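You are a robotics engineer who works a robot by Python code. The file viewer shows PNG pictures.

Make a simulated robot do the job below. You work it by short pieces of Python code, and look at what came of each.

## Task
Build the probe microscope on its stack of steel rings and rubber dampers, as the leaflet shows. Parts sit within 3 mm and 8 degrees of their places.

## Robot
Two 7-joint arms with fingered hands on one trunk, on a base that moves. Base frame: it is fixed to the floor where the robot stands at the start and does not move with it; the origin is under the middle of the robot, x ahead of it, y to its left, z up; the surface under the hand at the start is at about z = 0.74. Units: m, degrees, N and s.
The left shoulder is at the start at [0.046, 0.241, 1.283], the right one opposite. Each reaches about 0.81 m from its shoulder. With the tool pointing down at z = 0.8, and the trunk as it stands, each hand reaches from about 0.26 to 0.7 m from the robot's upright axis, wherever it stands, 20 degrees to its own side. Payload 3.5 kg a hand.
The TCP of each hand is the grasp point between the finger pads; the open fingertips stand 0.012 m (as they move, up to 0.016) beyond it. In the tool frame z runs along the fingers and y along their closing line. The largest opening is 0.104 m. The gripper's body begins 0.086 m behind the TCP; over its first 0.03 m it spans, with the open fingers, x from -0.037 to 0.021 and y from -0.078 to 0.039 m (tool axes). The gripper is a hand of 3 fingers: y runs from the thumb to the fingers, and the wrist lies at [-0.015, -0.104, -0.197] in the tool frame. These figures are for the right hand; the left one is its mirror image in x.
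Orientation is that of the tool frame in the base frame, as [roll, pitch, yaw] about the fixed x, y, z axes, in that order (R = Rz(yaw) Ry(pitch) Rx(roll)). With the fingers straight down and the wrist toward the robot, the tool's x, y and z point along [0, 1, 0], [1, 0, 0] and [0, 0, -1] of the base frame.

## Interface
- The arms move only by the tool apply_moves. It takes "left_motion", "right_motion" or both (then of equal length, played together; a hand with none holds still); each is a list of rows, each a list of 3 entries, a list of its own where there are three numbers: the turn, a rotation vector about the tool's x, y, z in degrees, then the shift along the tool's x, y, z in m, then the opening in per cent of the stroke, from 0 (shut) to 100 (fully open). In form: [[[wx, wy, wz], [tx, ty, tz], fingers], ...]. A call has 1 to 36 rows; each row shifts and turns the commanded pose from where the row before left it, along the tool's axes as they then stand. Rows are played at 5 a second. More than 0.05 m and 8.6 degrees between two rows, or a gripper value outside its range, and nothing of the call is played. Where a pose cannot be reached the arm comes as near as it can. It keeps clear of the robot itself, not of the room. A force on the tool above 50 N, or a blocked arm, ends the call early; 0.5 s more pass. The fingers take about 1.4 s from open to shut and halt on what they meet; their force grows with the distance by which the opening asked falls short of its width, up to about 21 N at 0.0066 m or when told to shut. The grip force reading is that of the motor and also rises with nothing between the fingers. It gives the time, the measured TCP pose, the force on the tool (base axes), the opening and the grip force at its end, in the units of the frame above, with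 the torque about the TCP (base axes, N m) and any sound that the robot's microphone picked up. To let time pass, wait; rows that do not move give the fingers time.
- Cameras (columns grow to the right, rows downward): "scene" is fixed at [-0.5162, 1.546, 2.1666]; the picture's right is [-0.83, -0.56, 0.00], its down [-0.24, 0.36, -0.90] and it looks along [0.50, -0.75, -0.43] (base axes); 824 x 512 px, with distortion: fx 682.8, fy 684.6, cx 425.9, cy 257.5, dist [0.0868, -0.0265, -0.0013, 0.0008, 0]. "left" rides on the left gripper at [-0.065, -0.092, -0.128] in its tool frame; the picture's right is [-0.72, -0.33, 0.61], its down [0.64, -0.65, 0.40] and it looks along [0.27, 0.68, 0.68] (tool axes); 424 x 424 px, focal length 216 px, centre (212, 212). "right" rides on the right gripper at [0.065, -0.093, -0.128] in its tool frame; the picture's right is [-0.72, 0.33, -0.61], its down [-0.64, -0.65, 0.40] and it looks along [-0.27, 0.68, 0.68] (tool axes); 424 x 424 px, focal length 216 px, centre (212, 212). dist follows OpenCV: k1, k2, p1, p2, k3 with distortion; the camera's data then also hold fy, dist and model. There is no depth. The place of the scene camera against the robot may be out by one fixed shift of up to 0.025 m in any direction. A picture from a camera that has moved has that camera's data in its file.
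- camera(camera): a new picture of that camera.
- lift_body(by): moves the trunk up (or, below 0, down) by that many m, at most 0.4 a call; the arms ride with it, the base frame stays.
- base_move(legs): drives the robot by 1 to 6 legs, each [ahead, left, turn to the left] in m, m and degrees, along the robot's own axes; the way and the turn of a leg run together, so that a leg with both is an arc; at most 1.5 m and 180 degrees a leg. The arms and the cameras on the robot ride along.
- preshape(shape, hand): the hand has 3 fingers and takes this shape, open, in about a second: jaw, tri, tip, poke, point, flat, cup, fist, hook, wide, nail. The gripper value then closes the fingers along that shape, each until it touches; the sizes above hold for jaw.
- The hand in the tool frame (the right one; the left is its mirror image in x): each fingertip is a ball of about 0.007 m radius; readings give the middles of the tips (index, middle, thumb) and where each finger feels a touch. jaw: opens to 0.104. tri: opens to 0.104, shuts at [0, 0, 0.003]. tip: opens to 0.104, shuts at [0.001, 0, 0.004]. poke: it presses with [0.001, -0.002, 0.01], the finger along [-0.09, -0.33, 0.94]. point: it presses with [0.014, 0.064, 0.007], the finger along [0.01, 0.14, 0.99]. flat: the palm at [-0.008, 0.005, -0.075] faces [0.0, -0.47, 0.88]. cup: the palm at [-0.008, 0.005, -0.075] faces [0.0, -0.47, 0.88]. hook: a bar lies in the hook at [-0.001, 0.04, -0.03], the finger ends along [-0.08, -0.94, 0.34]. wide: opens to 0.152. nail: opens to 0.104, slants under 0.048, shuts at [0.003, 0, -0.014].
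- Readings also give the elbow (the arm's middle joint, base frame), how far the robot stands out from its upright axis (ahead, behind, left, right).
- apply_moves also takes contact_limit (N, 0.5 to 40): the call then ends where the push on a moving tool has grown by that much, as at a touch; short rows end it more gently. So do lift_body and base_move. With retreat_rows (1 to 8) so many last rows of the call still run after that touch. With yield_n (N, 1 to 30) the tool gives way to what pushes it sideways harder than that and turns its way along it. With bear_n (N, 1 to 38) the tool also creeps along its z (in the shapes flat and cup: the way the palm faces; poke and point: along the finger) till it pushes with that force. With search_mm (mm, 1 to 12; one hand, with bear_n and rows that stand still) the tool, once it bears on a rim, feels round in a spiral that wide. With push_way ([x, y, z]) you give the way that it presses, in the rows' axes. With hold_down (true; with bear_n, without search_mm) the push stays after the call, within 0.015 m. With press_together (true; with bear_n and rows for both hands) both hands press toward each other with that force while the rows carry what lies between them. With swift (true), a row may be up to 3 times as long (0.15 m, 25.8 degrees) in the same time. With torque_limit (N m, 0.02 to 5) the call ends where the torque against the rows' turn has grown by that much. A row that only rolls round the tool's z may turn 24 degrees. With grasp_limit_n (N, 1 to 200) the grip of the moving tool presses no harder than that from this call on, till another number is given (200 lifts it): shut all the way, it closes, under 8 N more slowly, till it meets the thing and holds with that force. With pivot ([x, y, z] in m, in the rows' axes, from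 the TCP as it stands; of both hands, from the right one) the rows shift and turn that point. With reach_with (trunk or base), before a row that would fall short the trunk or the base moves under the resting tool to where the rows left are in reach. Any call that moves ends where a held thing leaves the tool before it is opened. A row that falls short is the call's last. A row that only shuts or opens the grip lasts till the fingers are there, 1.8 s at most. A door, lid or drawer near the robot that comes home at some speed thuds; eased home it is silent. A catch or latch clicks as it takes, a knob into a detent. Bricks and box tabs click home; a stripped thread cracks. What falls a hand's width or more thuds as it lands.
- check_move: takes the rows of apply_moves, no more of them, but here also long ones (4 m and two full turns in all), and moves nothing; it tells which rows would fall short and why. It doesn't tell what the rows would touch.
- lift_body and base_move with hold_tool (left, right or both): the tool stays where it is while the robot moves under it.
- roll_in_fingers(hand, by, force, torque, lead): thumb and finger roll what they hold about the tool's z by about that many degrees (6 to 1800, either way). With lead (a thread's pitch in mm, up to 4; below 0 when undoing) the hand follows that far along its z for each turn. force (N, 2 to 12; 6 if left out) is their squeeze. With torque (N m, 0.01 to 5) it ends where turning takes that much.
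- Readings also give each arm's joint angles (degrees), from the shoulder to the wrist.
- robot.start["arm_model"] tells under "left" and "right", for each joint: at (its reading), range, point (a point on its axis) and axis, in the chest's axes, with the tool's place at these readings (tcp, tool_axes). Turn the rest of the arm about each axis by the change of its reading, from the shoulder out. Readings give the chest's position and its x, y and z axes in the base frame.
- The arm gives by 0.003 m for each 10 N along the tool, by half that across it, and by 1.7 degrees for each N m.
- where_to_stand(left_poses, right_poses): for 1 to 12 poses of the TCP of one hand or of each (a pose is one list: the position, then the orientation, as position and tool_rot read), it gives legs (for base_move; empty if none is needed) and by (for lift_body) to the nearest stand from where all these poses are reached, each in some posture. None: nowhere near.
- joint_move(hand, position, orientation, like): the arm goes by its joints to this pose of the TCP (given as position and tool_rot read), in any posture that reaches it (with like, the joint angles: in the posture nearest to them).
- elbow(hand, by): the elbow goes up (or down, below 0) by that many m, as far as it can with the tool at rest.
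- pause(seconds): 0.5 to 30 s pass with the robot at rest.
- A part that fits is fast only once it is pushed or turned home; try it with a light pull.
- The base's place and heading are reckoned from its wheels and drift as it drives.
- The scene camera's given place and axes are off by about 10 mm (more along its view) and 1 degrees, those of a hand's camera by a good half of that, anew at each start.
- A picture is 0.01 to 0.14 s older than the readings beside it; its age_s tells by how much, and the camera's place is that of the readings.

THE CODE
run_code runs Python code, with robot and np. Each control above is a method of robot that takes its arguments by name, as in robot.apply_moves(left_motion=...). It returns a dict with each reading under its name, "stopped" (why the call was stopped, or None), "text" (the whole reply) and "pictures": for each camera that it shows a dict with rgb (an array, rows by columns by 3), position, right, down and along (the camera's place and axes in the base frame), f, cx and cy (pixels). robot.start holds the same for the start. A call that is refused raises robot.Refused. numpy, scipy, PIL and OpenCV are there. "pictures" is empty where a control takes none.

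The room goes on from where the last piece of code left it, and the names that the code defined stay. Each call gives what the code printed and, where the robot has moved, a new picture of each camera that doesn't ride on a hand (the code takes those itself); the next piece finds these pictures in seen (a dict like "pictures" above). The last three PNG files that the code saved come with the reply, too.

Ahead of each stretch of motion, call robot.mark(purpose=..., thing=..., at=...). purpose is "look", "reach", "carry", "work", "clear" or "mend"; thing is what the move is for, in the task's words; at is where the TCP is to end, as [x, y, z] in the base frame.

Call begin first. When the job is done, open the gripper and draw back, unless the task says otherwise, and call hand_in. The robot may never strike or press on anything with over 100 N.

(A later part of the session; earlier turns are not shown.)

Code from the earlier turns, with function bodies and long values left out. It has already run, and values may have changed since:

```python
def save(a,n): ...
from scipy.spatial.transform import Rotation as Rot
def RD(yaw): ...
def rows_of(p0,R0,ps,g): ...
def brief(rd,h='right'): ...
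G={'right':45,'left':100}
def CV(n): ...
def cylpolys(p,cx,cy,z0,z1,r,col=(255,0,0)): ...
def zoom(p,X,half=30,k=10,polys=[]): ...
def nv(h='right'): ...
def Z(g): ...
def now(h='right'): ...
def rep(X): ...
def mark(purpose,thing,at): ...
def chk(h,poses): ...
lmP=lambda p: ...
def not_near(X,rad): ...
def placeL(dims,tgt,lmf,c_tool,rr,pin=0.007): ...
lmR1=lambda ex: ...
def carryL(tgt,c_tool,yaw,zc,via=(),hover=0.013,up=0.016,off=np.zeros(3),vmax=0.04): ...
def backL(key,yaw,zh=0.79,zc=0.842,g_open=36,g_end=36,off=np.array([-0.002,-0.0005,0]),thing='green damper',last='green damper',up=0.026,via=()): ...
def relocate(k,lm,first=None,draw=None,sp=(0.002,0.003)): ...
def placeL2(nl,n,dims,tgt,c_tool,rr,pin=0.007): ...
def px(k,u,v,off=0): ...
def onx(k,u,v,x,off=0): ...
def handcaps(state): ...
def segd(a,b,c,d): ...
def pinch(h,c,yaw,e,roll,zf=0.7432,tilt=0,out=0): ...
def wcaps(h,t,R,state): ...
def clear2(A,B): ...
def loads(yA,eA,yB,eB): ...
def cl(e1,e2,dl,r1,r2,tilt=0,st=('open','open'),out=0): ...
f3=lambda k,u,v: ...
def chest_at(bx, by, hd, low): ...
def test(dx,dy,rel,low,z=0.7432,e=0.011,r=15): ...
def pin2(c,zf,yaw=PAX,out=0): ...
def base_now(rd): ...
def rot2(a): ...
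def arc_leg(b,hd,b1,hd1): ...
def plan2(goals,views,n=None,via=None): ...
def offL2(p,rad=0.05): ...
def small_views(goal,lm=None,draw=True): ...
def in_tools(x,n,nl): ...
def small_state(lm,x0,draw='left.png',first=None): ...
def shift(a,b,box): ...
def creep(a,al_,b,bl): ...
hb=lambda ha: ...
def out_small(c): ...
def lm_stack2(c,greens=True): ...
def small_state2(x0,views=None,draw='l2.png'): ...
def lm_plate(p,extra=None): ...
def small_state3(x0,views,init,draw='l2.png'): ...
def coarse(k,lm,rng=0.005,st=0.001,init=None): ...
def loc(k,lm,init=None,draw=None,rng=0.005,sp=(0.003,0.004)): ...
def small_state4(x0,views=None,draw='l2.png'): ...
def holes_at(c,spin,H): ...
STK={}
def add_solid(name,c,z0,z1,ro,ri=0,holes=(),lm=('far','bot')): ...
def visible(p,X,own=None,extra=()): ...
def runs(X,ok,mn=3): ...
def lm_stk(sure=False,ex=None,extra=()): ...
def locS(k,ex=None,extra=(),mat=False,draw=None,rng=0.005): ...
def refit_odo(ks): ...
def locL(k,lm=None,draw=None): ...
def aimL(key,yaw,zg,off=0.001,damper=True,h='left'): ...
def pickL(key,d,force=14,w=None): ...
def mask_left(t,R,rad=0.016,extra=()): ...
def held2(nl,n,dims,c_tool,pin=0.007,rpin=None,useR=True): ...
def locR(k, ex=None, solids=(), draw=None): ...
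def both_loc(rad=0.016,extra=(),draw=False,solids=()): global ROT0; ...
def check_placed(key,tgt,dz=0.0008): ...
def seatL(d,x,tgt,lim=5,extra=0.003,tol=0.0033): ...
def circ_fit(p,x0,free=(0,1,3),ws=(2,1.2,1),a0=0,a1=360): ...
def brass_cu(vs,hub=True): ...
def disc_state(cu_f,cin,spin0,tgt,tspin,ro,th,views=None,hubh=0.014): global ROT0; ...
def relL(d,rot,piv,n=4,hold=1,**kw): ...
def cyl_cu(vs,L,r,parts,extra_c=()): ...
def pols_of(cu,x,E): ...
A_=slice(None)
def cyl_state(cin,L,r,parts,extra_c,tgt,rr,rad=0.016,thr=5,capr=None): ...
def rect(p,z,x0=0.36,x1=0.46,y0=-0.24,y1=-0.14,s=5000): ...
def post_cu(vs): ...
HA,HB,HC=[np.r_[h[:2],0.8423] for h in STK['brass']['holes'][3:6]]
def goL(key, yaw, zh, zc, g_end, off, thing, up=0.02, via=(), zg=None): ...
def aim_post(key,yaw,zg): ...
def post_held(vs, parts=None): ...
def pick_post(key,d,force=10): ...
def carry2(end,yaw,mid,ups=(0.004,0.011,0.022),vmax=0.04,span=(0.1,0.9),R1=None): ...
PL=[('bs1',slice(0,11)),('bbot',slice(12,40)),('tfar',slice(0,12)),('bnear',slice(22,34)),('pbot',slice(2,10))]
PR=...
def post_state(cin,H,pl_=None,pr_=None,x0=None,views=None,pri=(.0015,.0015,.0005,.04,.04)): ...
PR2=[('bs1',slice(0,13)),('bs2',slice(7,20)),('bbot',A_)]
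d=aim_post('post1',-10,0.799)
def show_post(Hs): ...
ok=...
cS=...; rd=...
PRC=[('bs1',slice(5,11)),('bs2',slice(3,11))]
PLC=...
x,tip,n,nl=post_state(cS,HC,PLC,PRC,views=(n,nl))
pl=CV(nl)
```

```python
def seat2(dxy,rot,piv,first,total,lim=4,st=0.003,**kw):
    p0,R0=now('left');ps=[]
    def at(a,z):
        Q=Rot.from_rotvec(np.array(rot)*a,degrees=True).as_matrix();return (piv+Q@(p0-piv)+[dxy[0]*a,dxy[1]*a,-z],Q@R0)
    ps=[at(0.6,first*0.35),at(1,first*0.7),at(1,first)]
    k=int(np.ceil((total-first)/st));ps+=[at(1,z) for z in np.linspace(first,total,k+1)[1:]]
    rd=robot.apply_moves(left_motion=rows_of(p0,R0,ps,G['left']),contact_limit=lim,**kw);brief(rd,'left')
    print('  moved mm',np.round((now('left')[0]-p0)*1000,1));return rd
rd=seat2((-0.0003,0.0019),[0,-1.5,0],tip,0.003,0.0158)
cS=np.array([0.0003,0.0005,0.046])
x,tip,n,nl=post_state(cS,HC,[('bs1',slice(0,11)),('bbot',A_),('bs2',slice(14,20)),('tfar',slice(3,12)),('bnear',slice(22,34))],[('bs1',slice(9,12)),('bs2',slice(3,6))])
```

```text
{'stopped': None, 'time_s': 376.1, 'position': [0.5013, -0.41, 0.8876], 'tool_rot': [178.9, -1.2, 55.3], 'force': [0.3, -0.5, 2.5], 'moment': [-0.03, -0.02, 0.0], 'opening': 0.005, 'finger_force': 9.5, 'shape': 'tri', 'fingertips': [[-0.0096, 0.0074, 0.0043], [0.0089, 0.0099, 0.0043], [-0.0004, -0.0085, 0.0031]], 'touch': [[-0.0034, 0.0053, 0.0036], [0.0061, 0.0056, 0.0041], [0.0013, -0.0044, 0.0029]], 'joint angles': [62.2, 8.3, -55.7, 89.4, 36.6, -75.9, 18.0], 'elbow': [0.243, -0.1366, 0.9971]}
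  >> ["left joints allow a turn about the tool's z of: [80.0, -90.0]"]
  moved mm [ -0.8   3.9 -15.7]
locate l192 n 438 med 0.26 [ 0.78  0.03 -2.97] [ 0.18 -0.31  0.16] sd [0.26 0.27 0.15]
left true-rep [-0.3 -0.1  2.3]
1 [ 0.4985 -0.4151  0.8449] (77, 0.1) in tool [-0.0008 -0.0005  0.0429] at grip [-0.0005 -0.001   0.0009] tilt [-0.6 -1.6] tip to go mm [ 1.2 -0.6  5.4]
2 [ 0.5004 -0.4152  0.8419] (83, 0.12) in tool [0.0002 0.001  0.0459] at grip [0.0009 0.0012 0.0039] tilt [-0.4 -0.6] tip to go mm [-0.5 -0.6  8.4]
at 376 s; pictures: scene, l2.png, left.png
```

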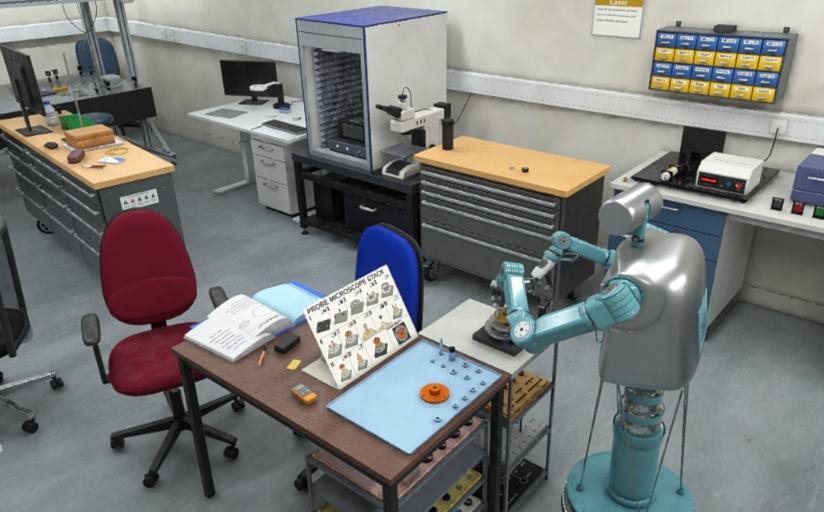

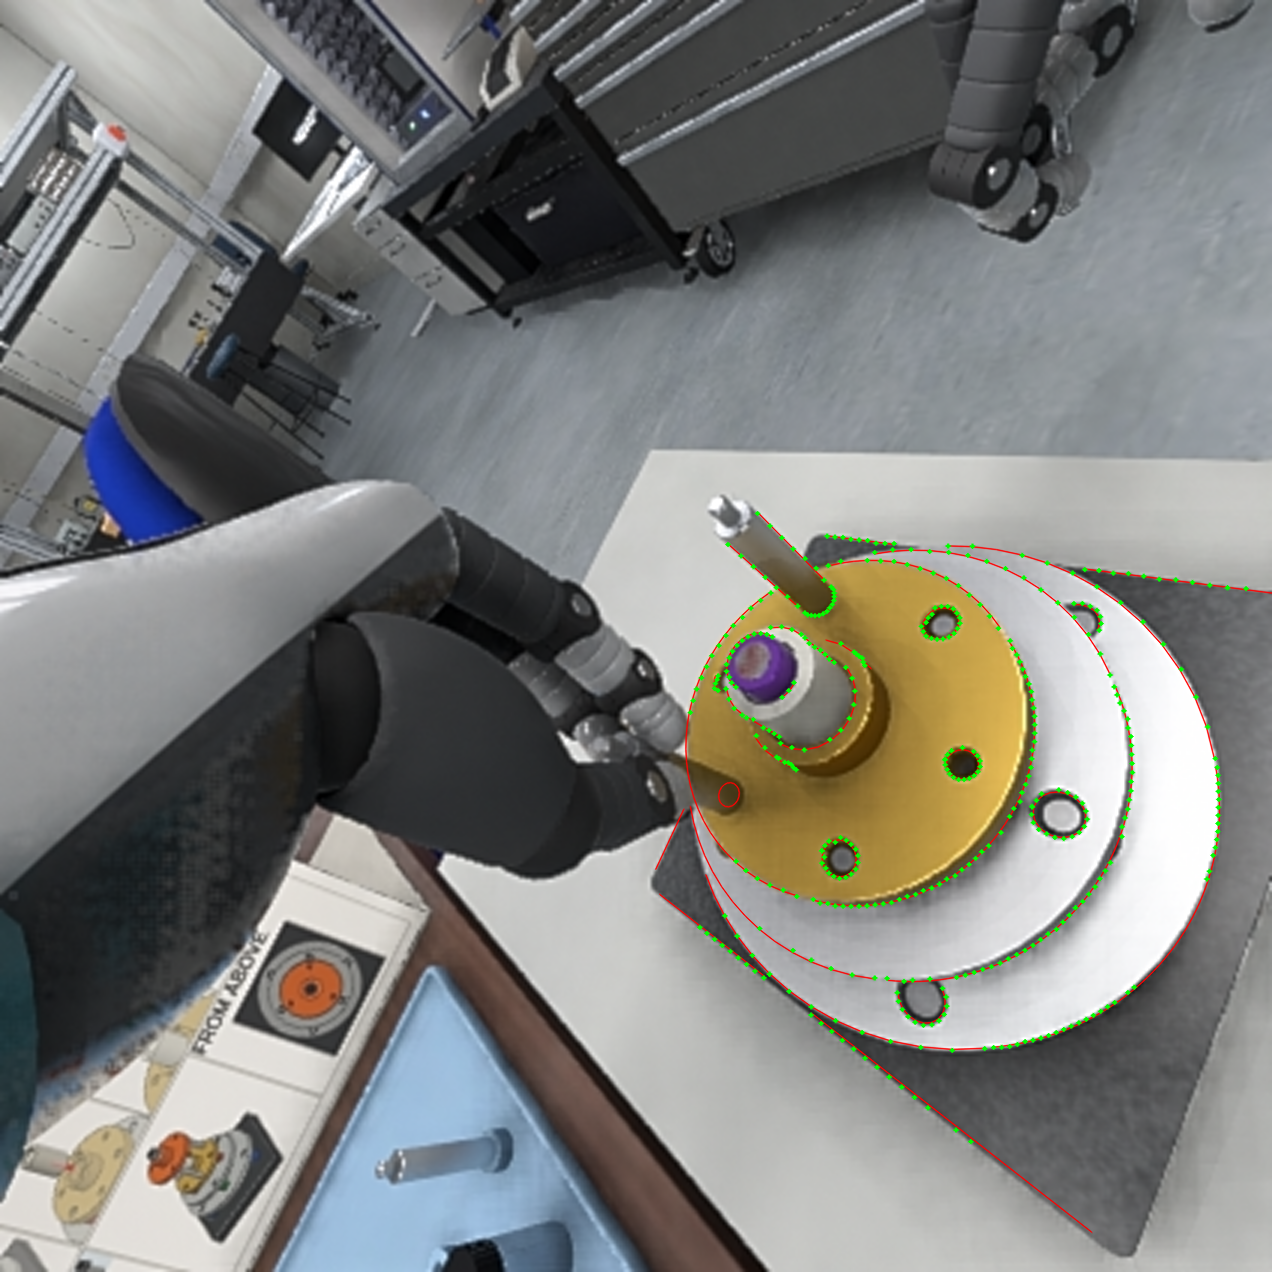

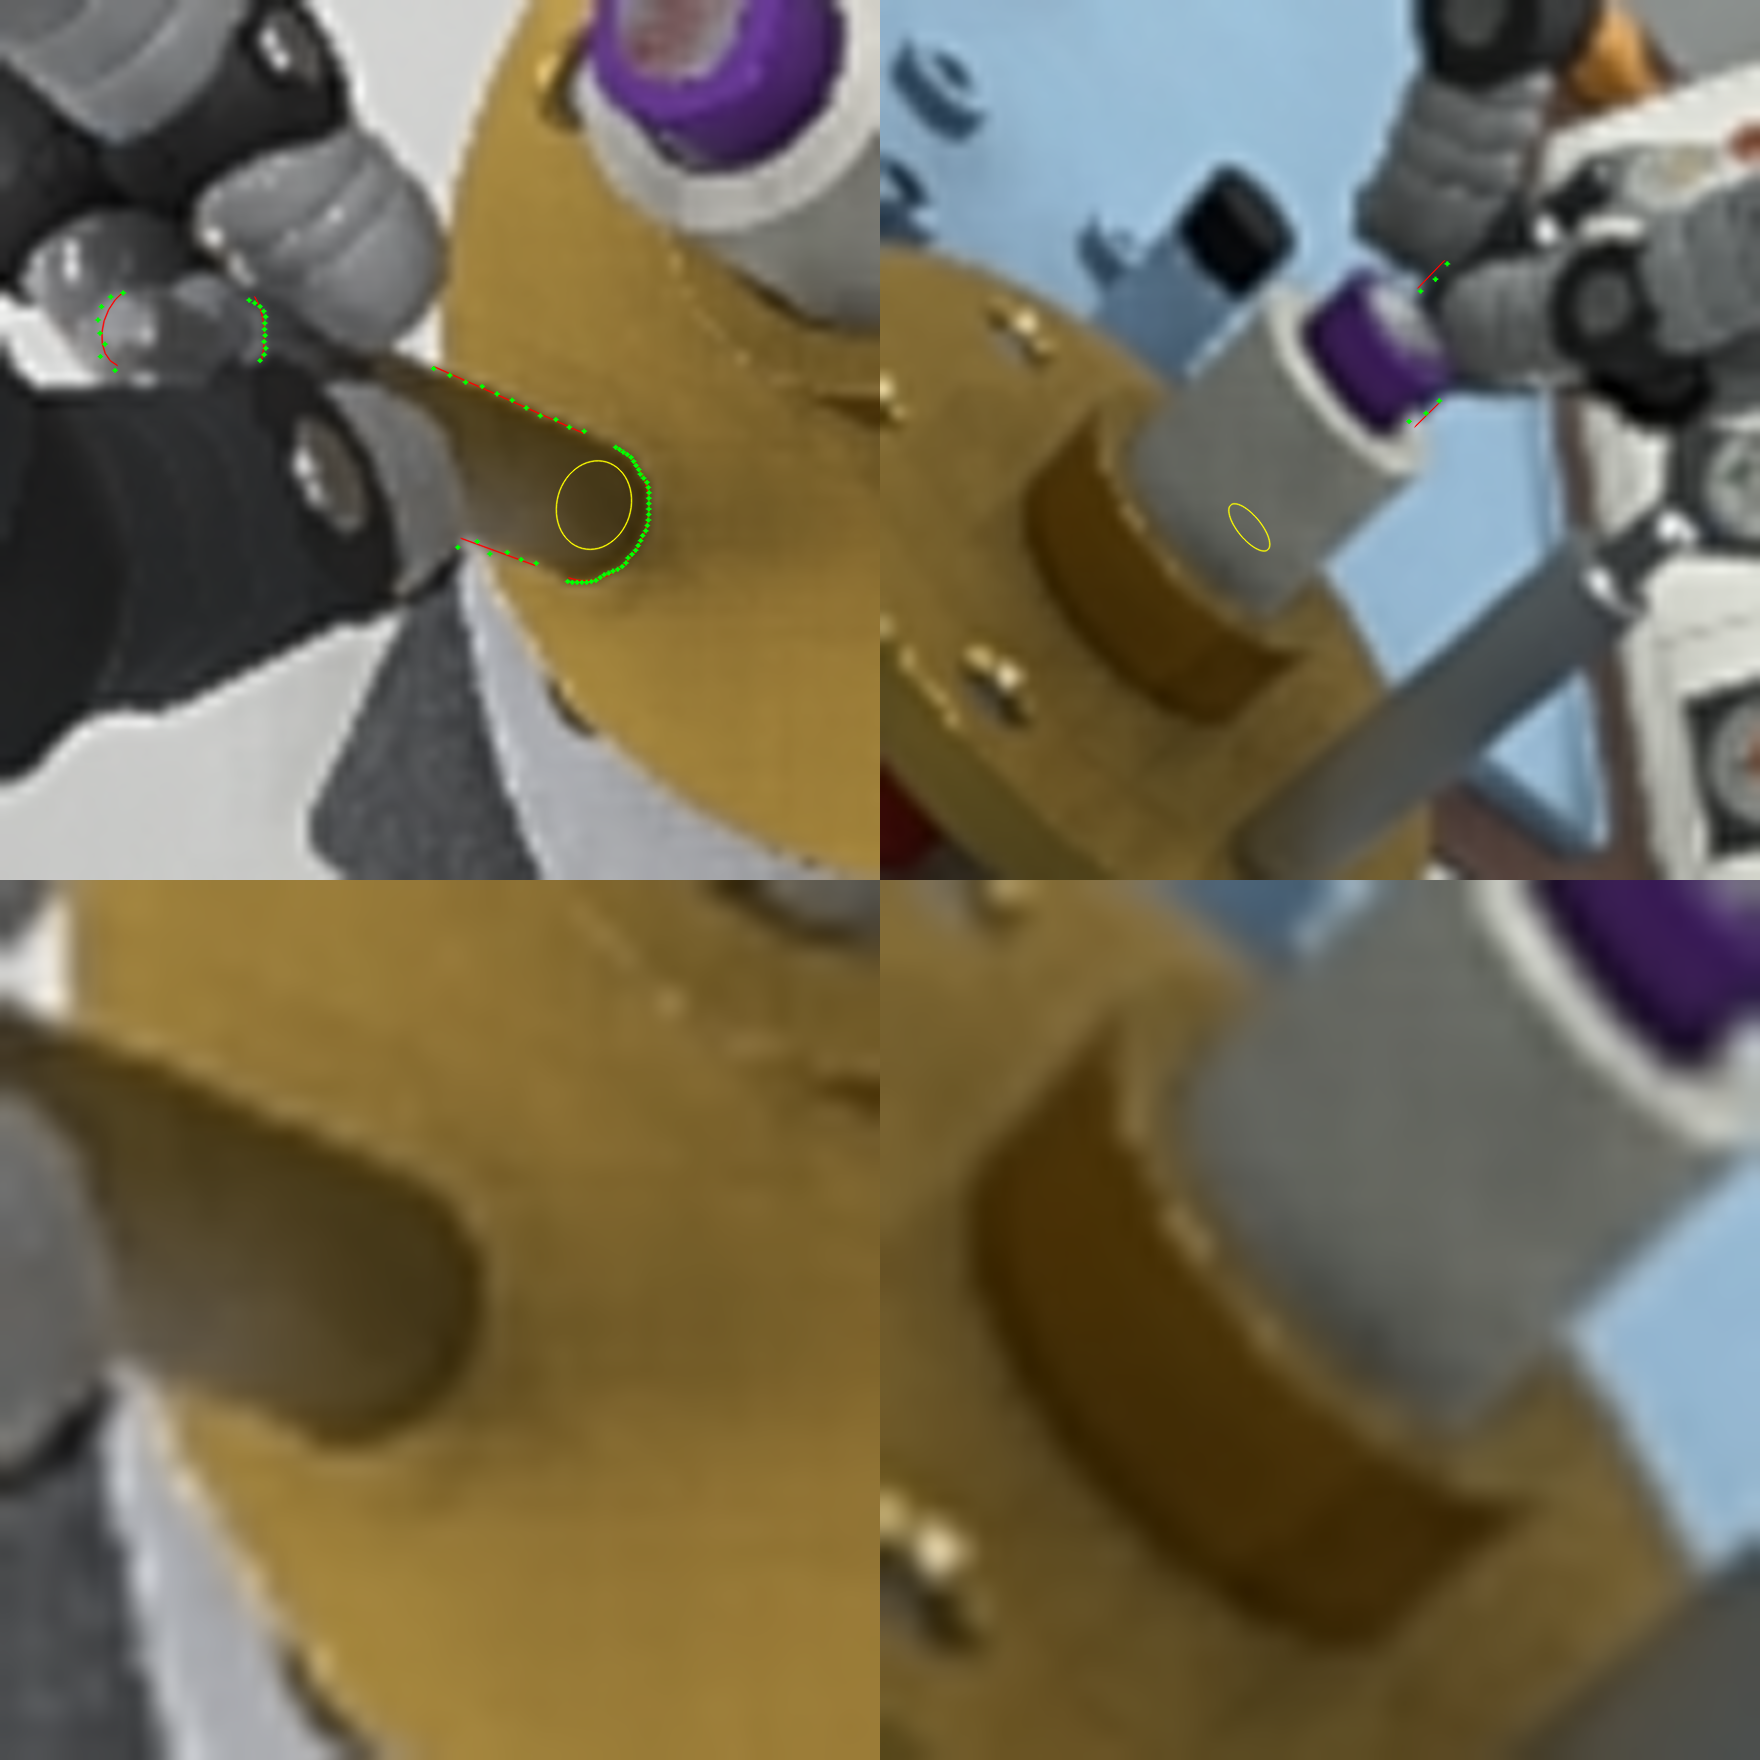

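```python
mark('clear','steel post',np.r_[HC[:2],0.92])
rd=robot.apply_moves(left_motion=[Z(22)]);G['left']=22
add_solid('postC',HC+[0.0002,0.0004,0],0.8428,0.8943,0.00588,0,(),lm=('s1','s2','bot'))
STK['brass']['holes']=[h for h in STK['brass']['holes'] if np.hypot(*(h[:2]-HC[:2]))>0.002]
rd=goL('post3',-15,0.831,0.875,24,np.array([-0.0025,-0.003,0]),'steel post',up=0.03,zg=0.799)
d=aim_post('post3',-15,0.799)
show_post([HB,HC])
```

```text
{'stopped': None, 'time_s': 380.1, 'position': [0.6199, -0.2036, 0.8323], 'tool_rot': [-180.0, 0.3, 75.8], 'force': [-0.8, -0.4, 0.0], 'moment': [-0.02, 0.0, 0.03], 'opening': 0.0249, 'finger_force': 0.0, 'shape': 'tri', 'fingertips': [[-0.0095, 0.0201, 0.0041], [0.0086, 0.0203, 0.0047], [0.0, -0.0203, 0.0025]], 'joint angles': [66.5, 14.8, -45.7, 54.8, 42.6, -58.7, 3.8], 'elbow': [0.2469, -0.0981, 1.0216]}
  >> ["left joints allow a turn about the tool's z of: [30.0, -70.0]"]
  err mm [-0.9  1.9  0.8]
locate l193 n 162 med 0.21 [ 4.18  0.51 -0.31] [ 0.06 -0.26  0.31] sd [0.41 0.4  0.37]
l193 post3 [ 0.6225 -0.2111] (93, 0.13) shift [-0.2  0.1] to go mm [  2.2  -1.7 -32.6] rot [-0.62  0.21 -0.  ] true-rep [ 1.5  2.8 -0.1]
at 380 s; pictures: scene, l2.png, left.png, right.png
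```

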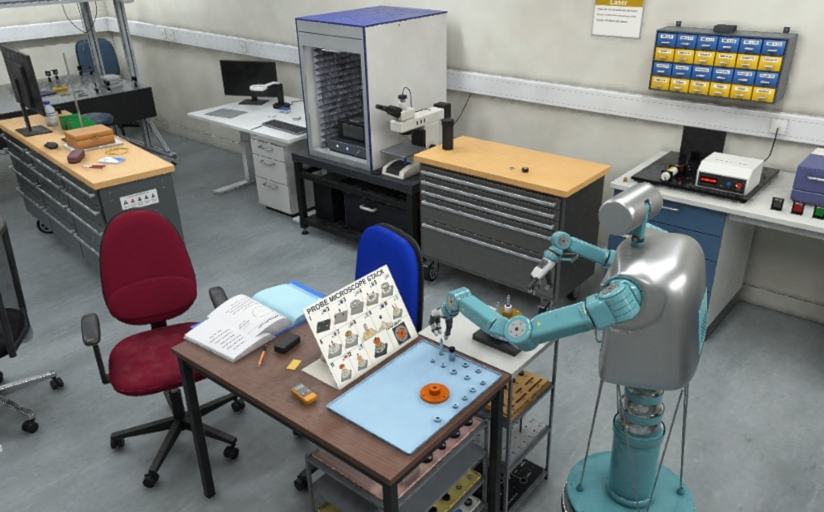

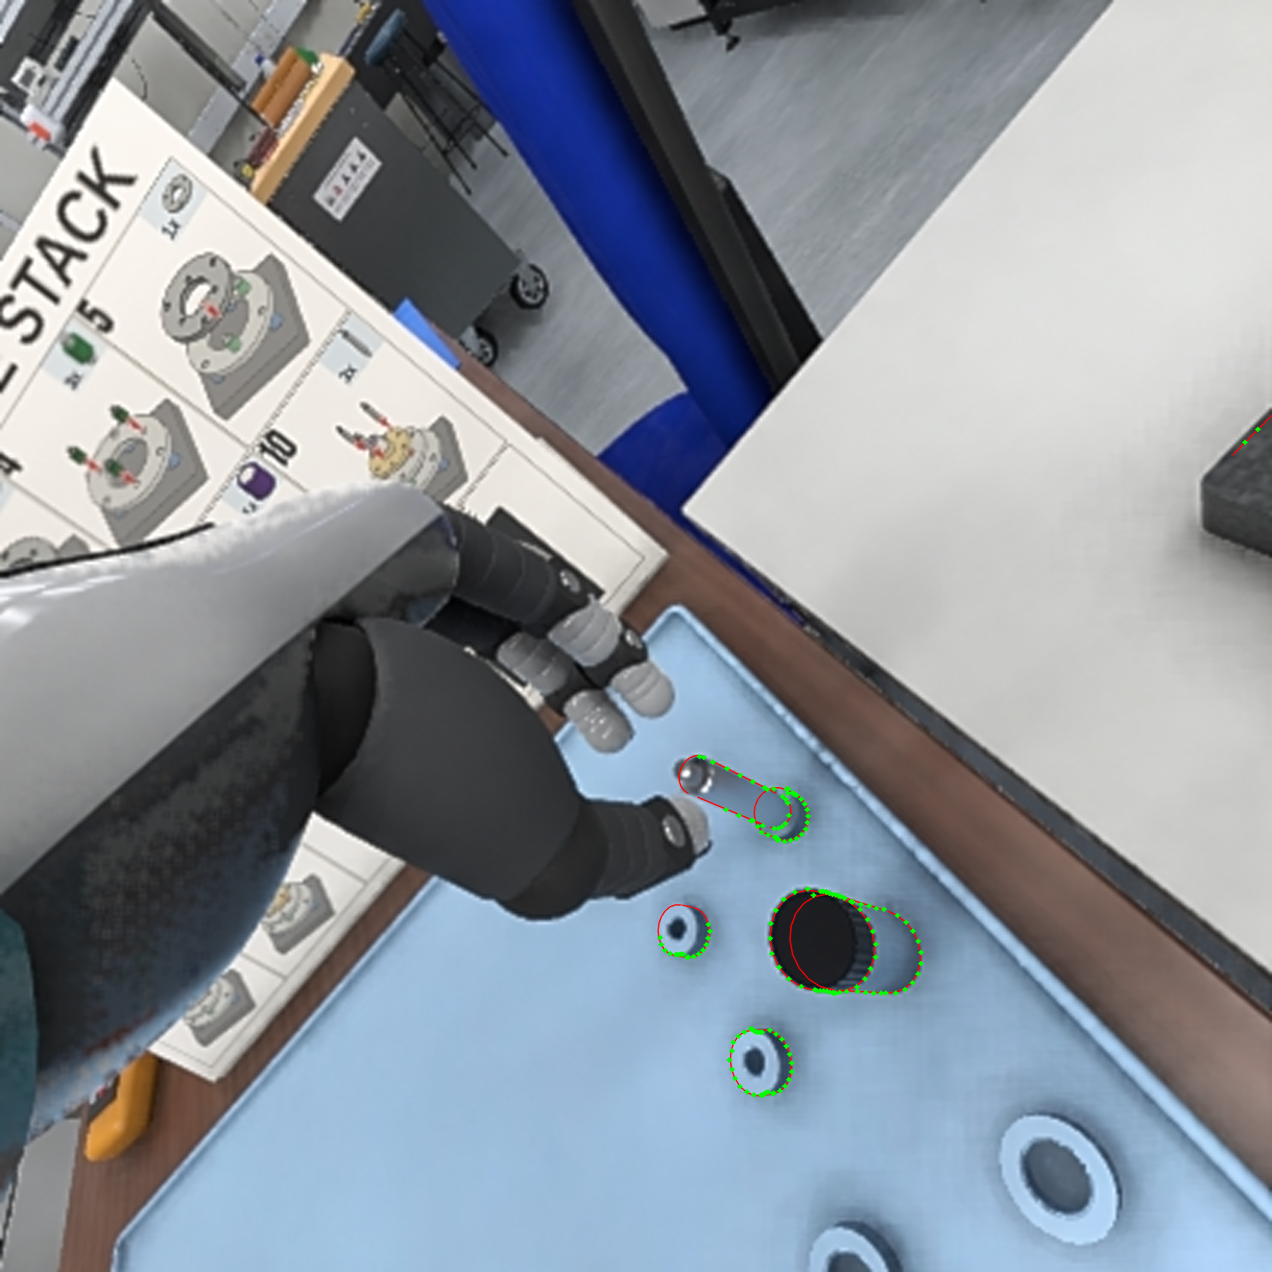

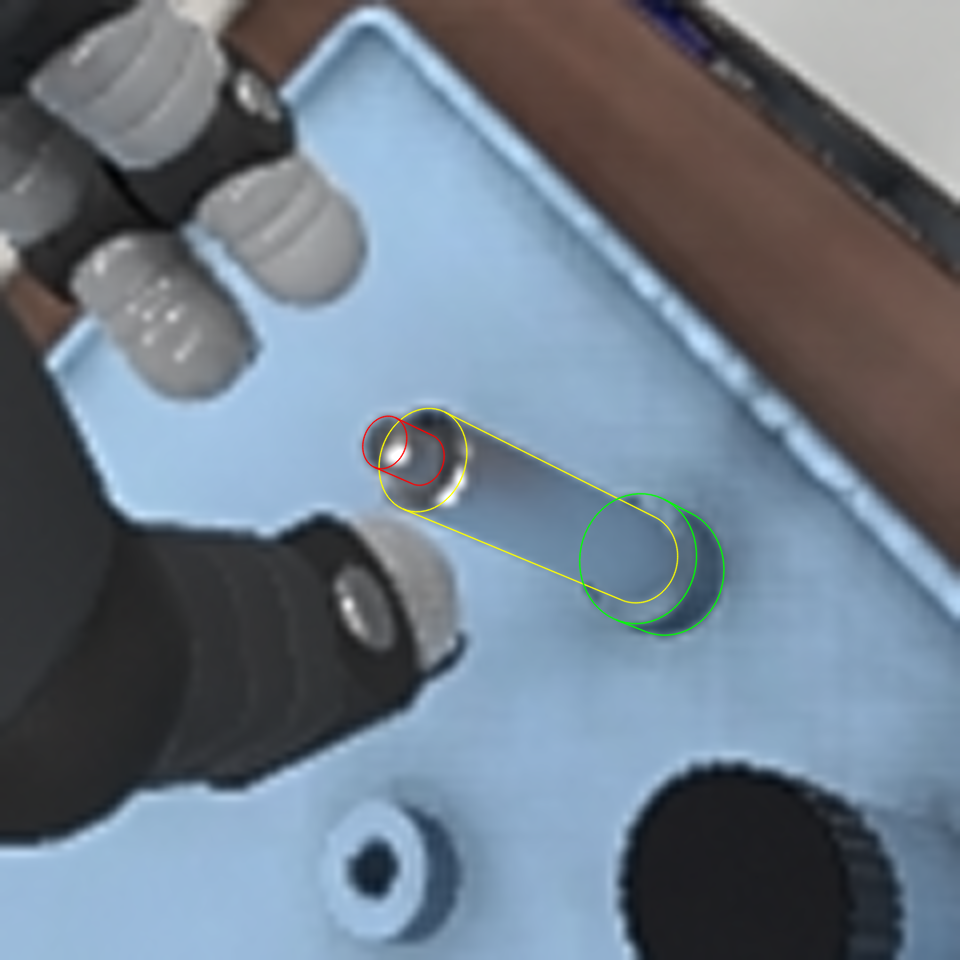

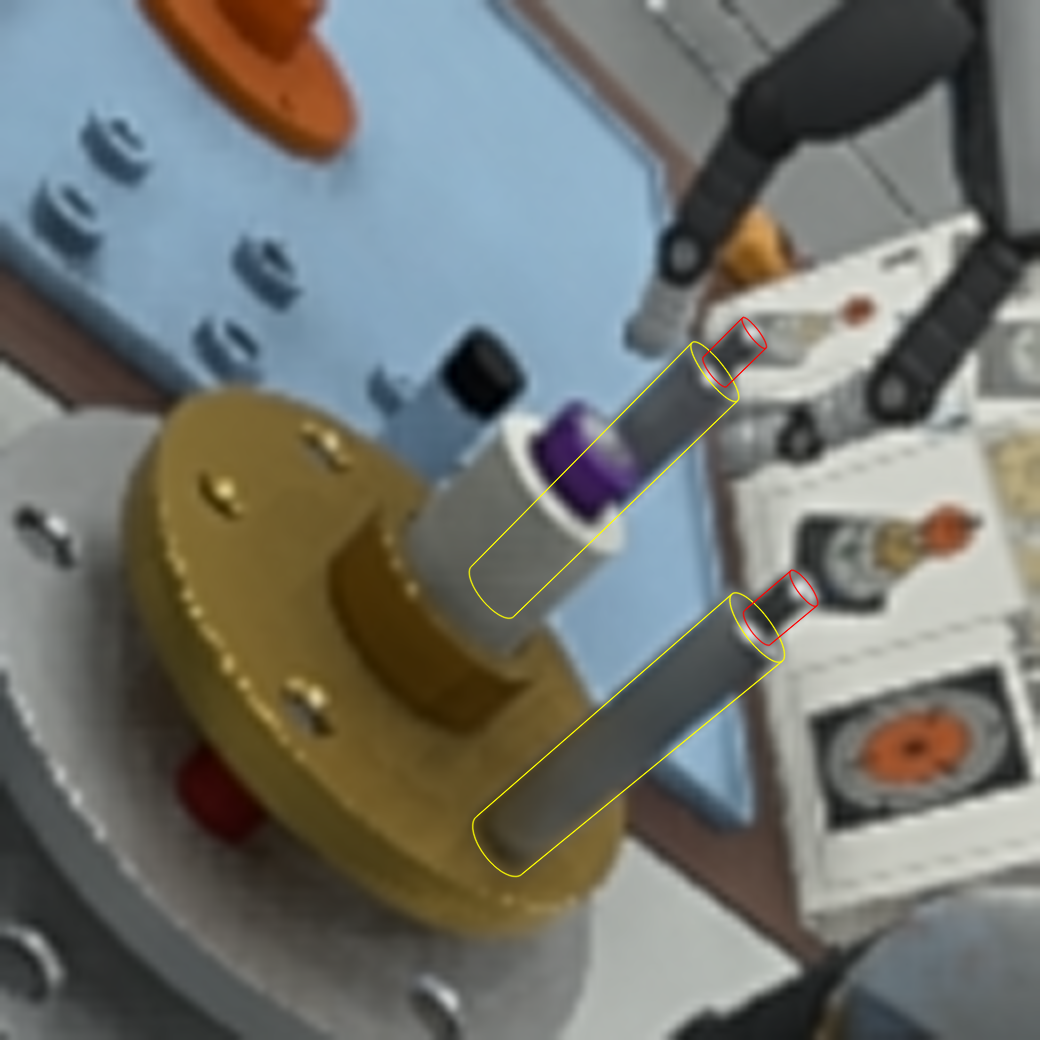

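```python
rd,cS,nl=pick_post('post3',d+[-0.0004,-0.0002,0.0005])
ok=rd['stopped'] is None and rd['left_finger_force']>5 and all(q is not None for q in rd['left_touch']) and np.linalg.norm(rd['left_force'])<4
print(ok)
if ok:
    cS=np.array([0.0002,0.0003,cS[2]-0.0008])
    mark('carry','steel post',np.r_[HA[:2],0.889])
    p0,_=now('left');end=HA+[0,0,0.016]-RD(-58)@cS+[0.0,0.0005,0]
    rd=carry2(end,-58,[p0+[-0.008,-0.007,0.07],p0+[-0.05,-0.04,0.116],(0.468,-0.365,0.926),(0.440,-0.425,0.918)])
    x,tip,n,nl=post_state(cS,HA,PLC,PR)
```

```text
{'stopped': None, 'time_s': 382.6, 'position': [0.6199, -0.2068, 0.7999], 'tool_rot': [180.0, 0.1, 75.7], 'force': [0.1, -0.3, 0.4], 'mean force': [-0.21, -0.19, 0.07], 'moment': [0.02, 0.02, 0.0], 'opening': 0.0023, 'finger_force': 10.0, 'shape': 'tri', 'fingertips': [[-0.0088, 0.0054, 0.0034], [0.009, 0.0099, 0.0041], [-0.0002, -0.0095, 0.0029]], 'touch': [[-0.0034, 0.0042, 0.0038], [0.0053, 0.0072, 0.0036], [-0.0003, -0.0046, 0.0034]], 'joint angles': [65.1, 12.6, -46.0, 49.2, 42.1, -53.6, 1.5], 'elbow': [0.2479, -0.1097, 1.0147]}
  >> ["left joints allow a turn about the tool's z of: [20.0, -60.0]"]
  moved mm [  1.   -1.9 -33. ]
locate l195 n 131 med 0.18 [ 4.8   1.48 -0.3 ] [-0.02 -0.4   0.02] sd [0.34 0.3  0.33]
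l195 shoulder in tool [0.0002 0.0008 0.0467] axis in tool [-0.012  0.003 -1.   ] t [ 0.6218 -0.2106  0.7987]
True
{'stopped': None, 'time_s': 386.1, 'position': [0.4412, -0.4408, 0.9058], 'tool_rot': [-179.6, -0.2, 32.5], 'force': [-0.1, 0.2, -1.0], 'moment': [-0.01, -0.01, 0.01], 'opening': 0.0002, 'finger_force': 10.2, 'shape': 'tri', 'fingertips': [[-0.0083, 0.0038, 0.0048], [0.009, 0.0099, 0.0041], [-0.0001, -0.0083, 0.0027]], 'touch': [[-0.0041, 0.0044, 0.0041], [0.006, 0.0077, 0.0045], [0.0, -0.0031, 0.0035]], 'joint angles': [63.2, 8.8, -56.4, 95.3, 51.6, -78.5, 1.8], 'elbow': [0.2458, -0.1333, 1.0021]}
  >> ["left joints allow a turn about the tool's z of: [90.0, -80.0]"]
  err mm [-0.7 -1.2  0.4]
locate l197 n 366 med 0.18 [ 2.28 -0.38 -0.25] [-0.32 -0.18  0.18] sd [0.26 0.26 0.17]
right camera moved [ 0.04 -0.14]
locate r196 n 644 med 0.25 [ 1.08 -0.69  0.16] [-0.04  0.14  0.22] sd [0.17 0.19 0.18]
left true-rep [1.6 0.3 0.6]
1 [ 0.4385 -0.4446  0.8592] (64, 0.12) in tool [ 0.0011 -0.0003  0.0459] at grip [0.0014 0.0017 0.0041] tilt [2. 2.] tip to go mm [-1.  -0.8 -8.9]
2 [ 0.4389 -0.4447  0.8599] (122, 0.22) in tool [ 0.0014 -0.0001  0.0452] at grip [0.0006 0.0021 0.0034] tilt [3.1 0.7] tip to go mm [-1.6 -1.  -9.6]
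at 386 s; pictures: scene, l2.png, left.png
```

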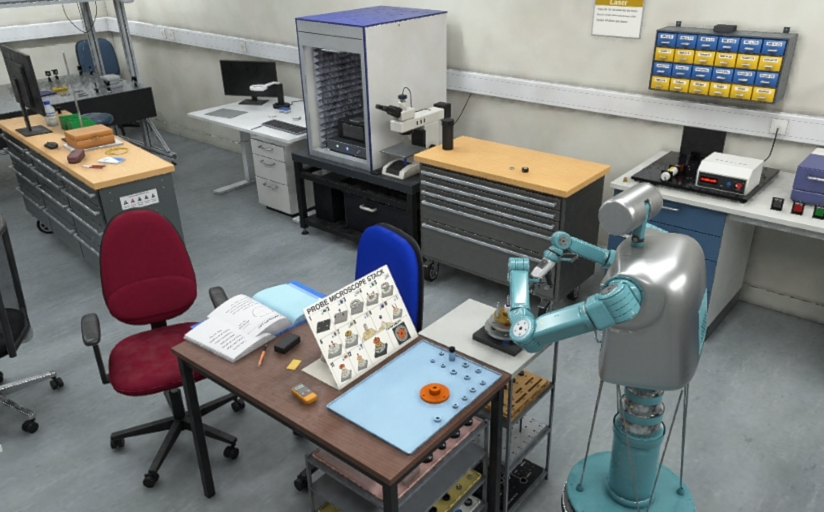

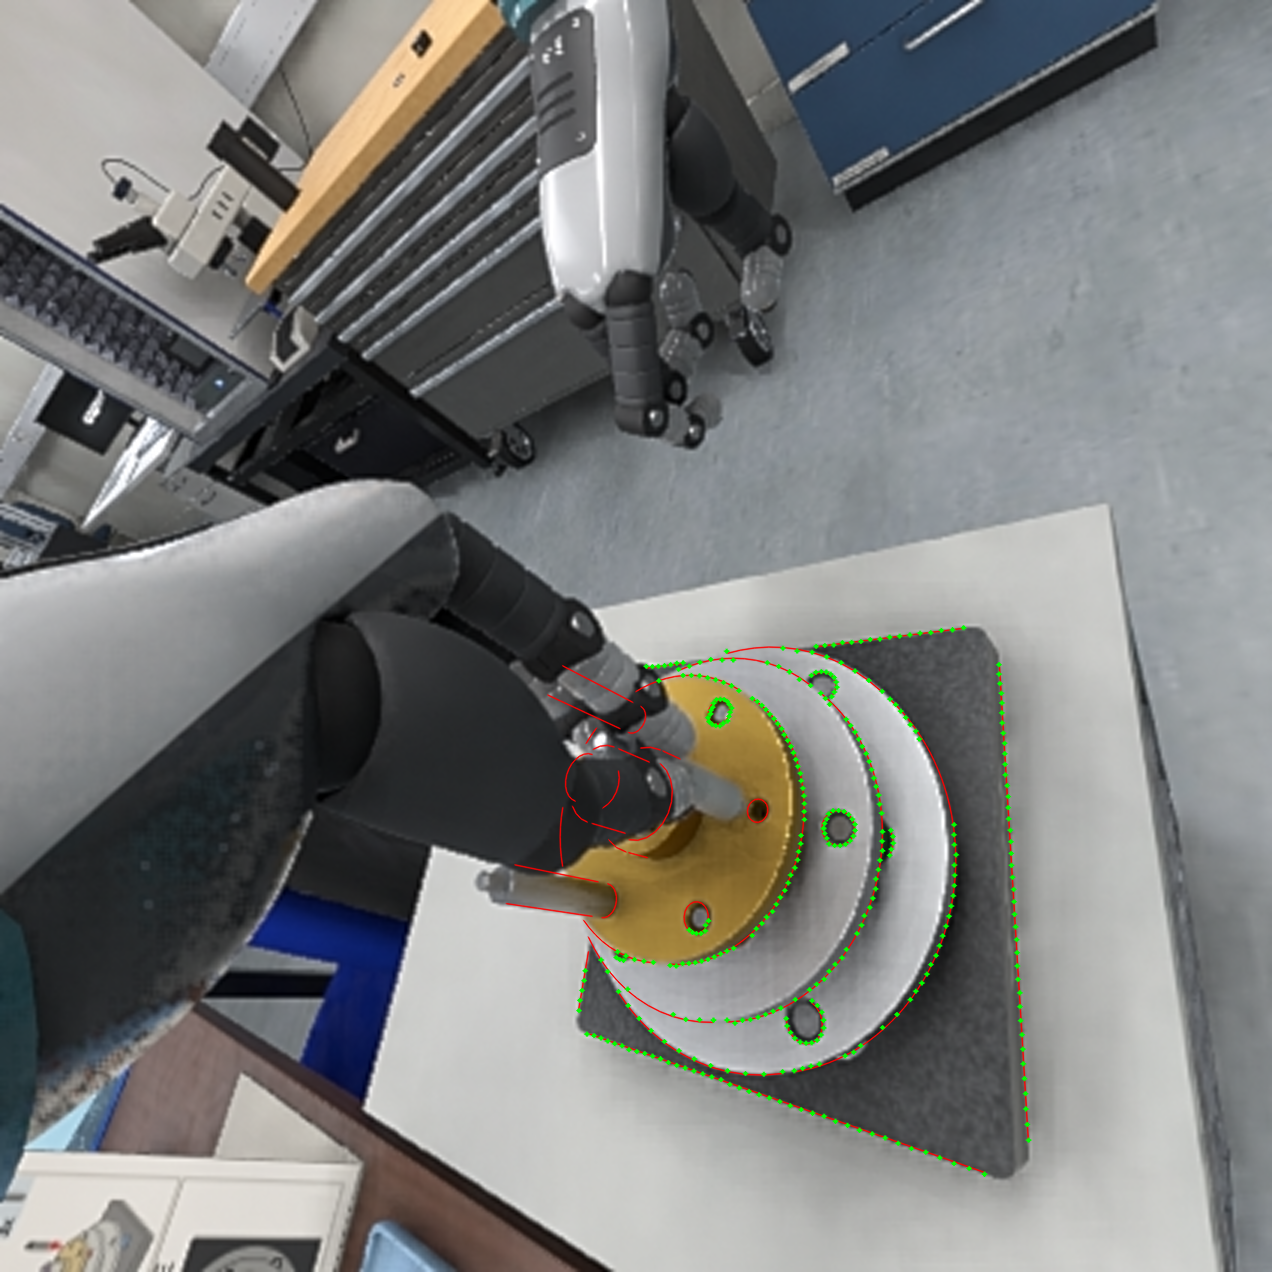

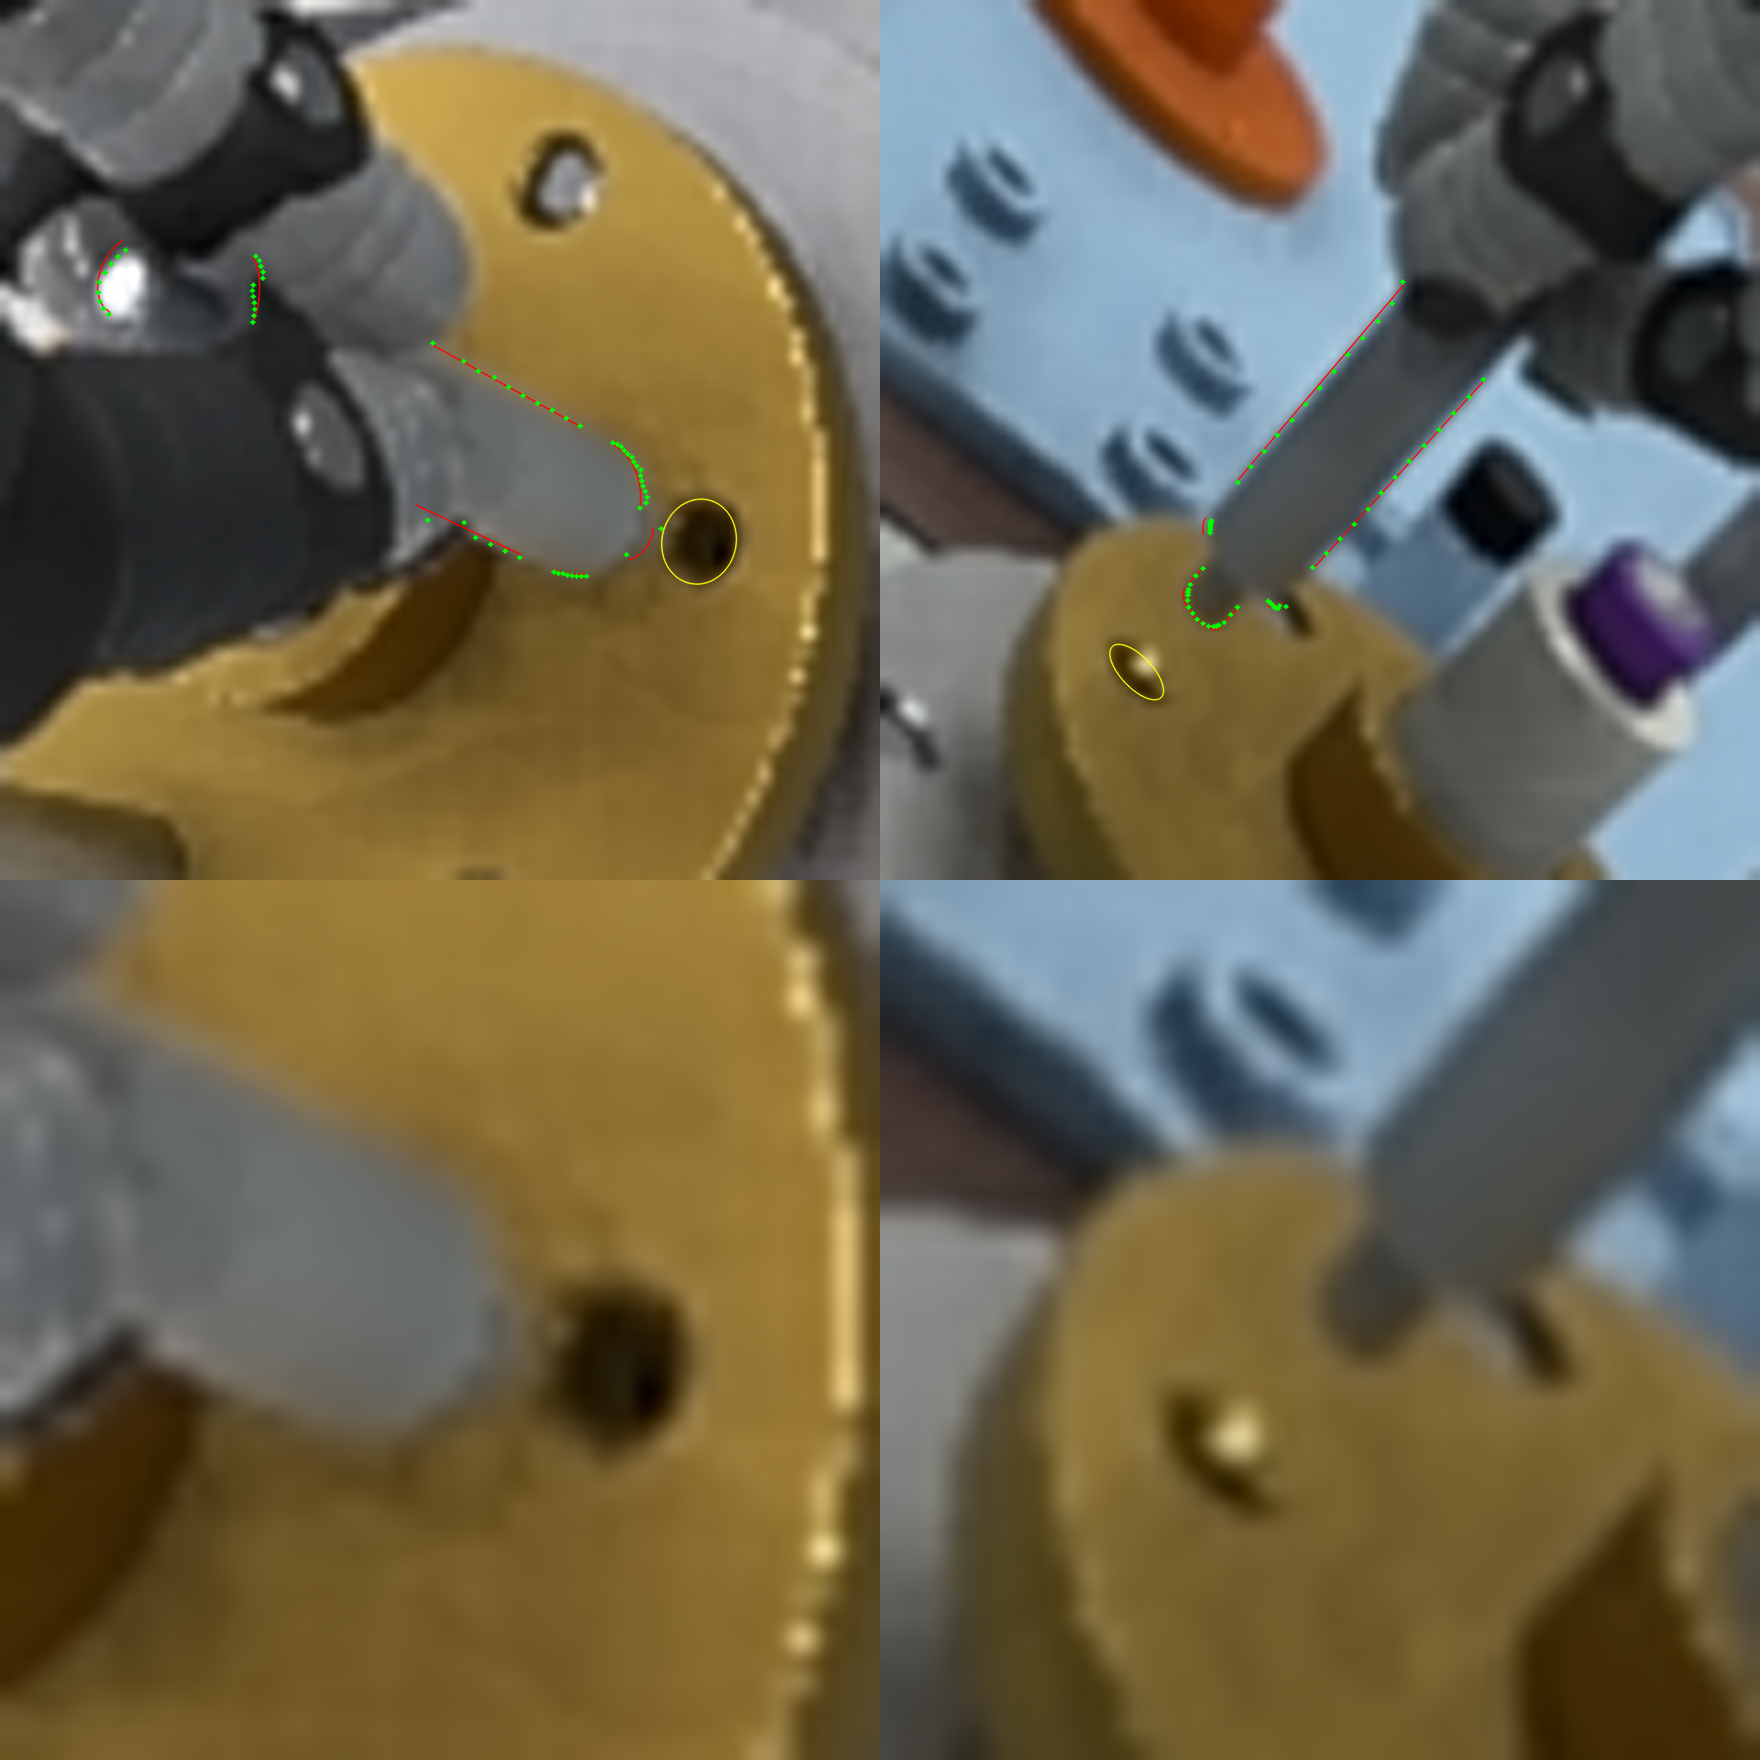

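```python
rd=seat2((-0.0014,-0.0009),[-2.7,-0.9,0],tip,0.0068,0.0201)
cS=np.array([0.0013,-0.0001,0.0453])
x,tip,n,nl=post_state(cS,HA,[('bs1',slice(0,11)),('bbot',A_),('bs2',slice(14,20)),('tfar',slice(3,12)),('bnear',slice(22,34))],PR2)
```

```text
{'stopped': "stopped in row 8 (left hand): the force on the tool changed by as much as was asked; the commanded pose now lies on the row's line, as far along as the tool got", 'time_s': 388.4, 'position': [0.4366, -0.4385, 0.8895], 'tool_rot': [177.6, 0.6, 32.6], 'force': [0.0, 0.5, 0.8], 'moment': [-0.02, -0.05, -0.02], 'opening': 0.0001, 'finger_force': 9.7, 'shape': 'tri', 'fingertips': [[-0.0083, 0.0038, 0.0048], [0.009, 0.0099, 0.0041], [-0.0001, -0.0083, 0.0027]], 'touch': [[-0.0041, 0.004, 0.0033], [0.0056, 0.007, 0.0049], [0.0002, -0.0033, 0.0029]], 'joint angles': [59.5, 10.9, -56.1, 97.0, 50.7, -74.3, 0.6], 'elbow': [0.2341, -0.1261, 0.9847]}
  >> ["left joints allow a turn about the tool's z of: [90.0, -90.0]", "stopped in row 8 (left hand): the force on the tool changed by as much as was asked; the commanded pose now lies on the row's line, as far along as the tool got"]
  moved mm [ -3.    1.9 -16.8]
locate l199 n 347 med 0.17 [ 2.3  -0.32  0.49] [-0.4  -0.28  0.19] sd [0.24 0.28 0.16]
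left true-rep [ 1.6  0.  -0.1]
1 [ 0.4367 -0.4453  0.8423] (68, 0.1) in tool [0.0016 0.0001 0.0454] at grip [0.0014 0.0014 0.0041] tilt [-1.2  0.1] tip to go mm [0.5 0.3 8. ]
2 [ 0.4364 -0.4449  0.8432] (137, 0.2) in tool [ 0.0015 -0.0004  0.0445] at grip [0.0003 0.0019 0.0032] tilt [ 0.8 -0.4] tip to go mm [ 0.8 -0.4  7.1]
at 388 s; pictures: scene, l2.png, left.png
```

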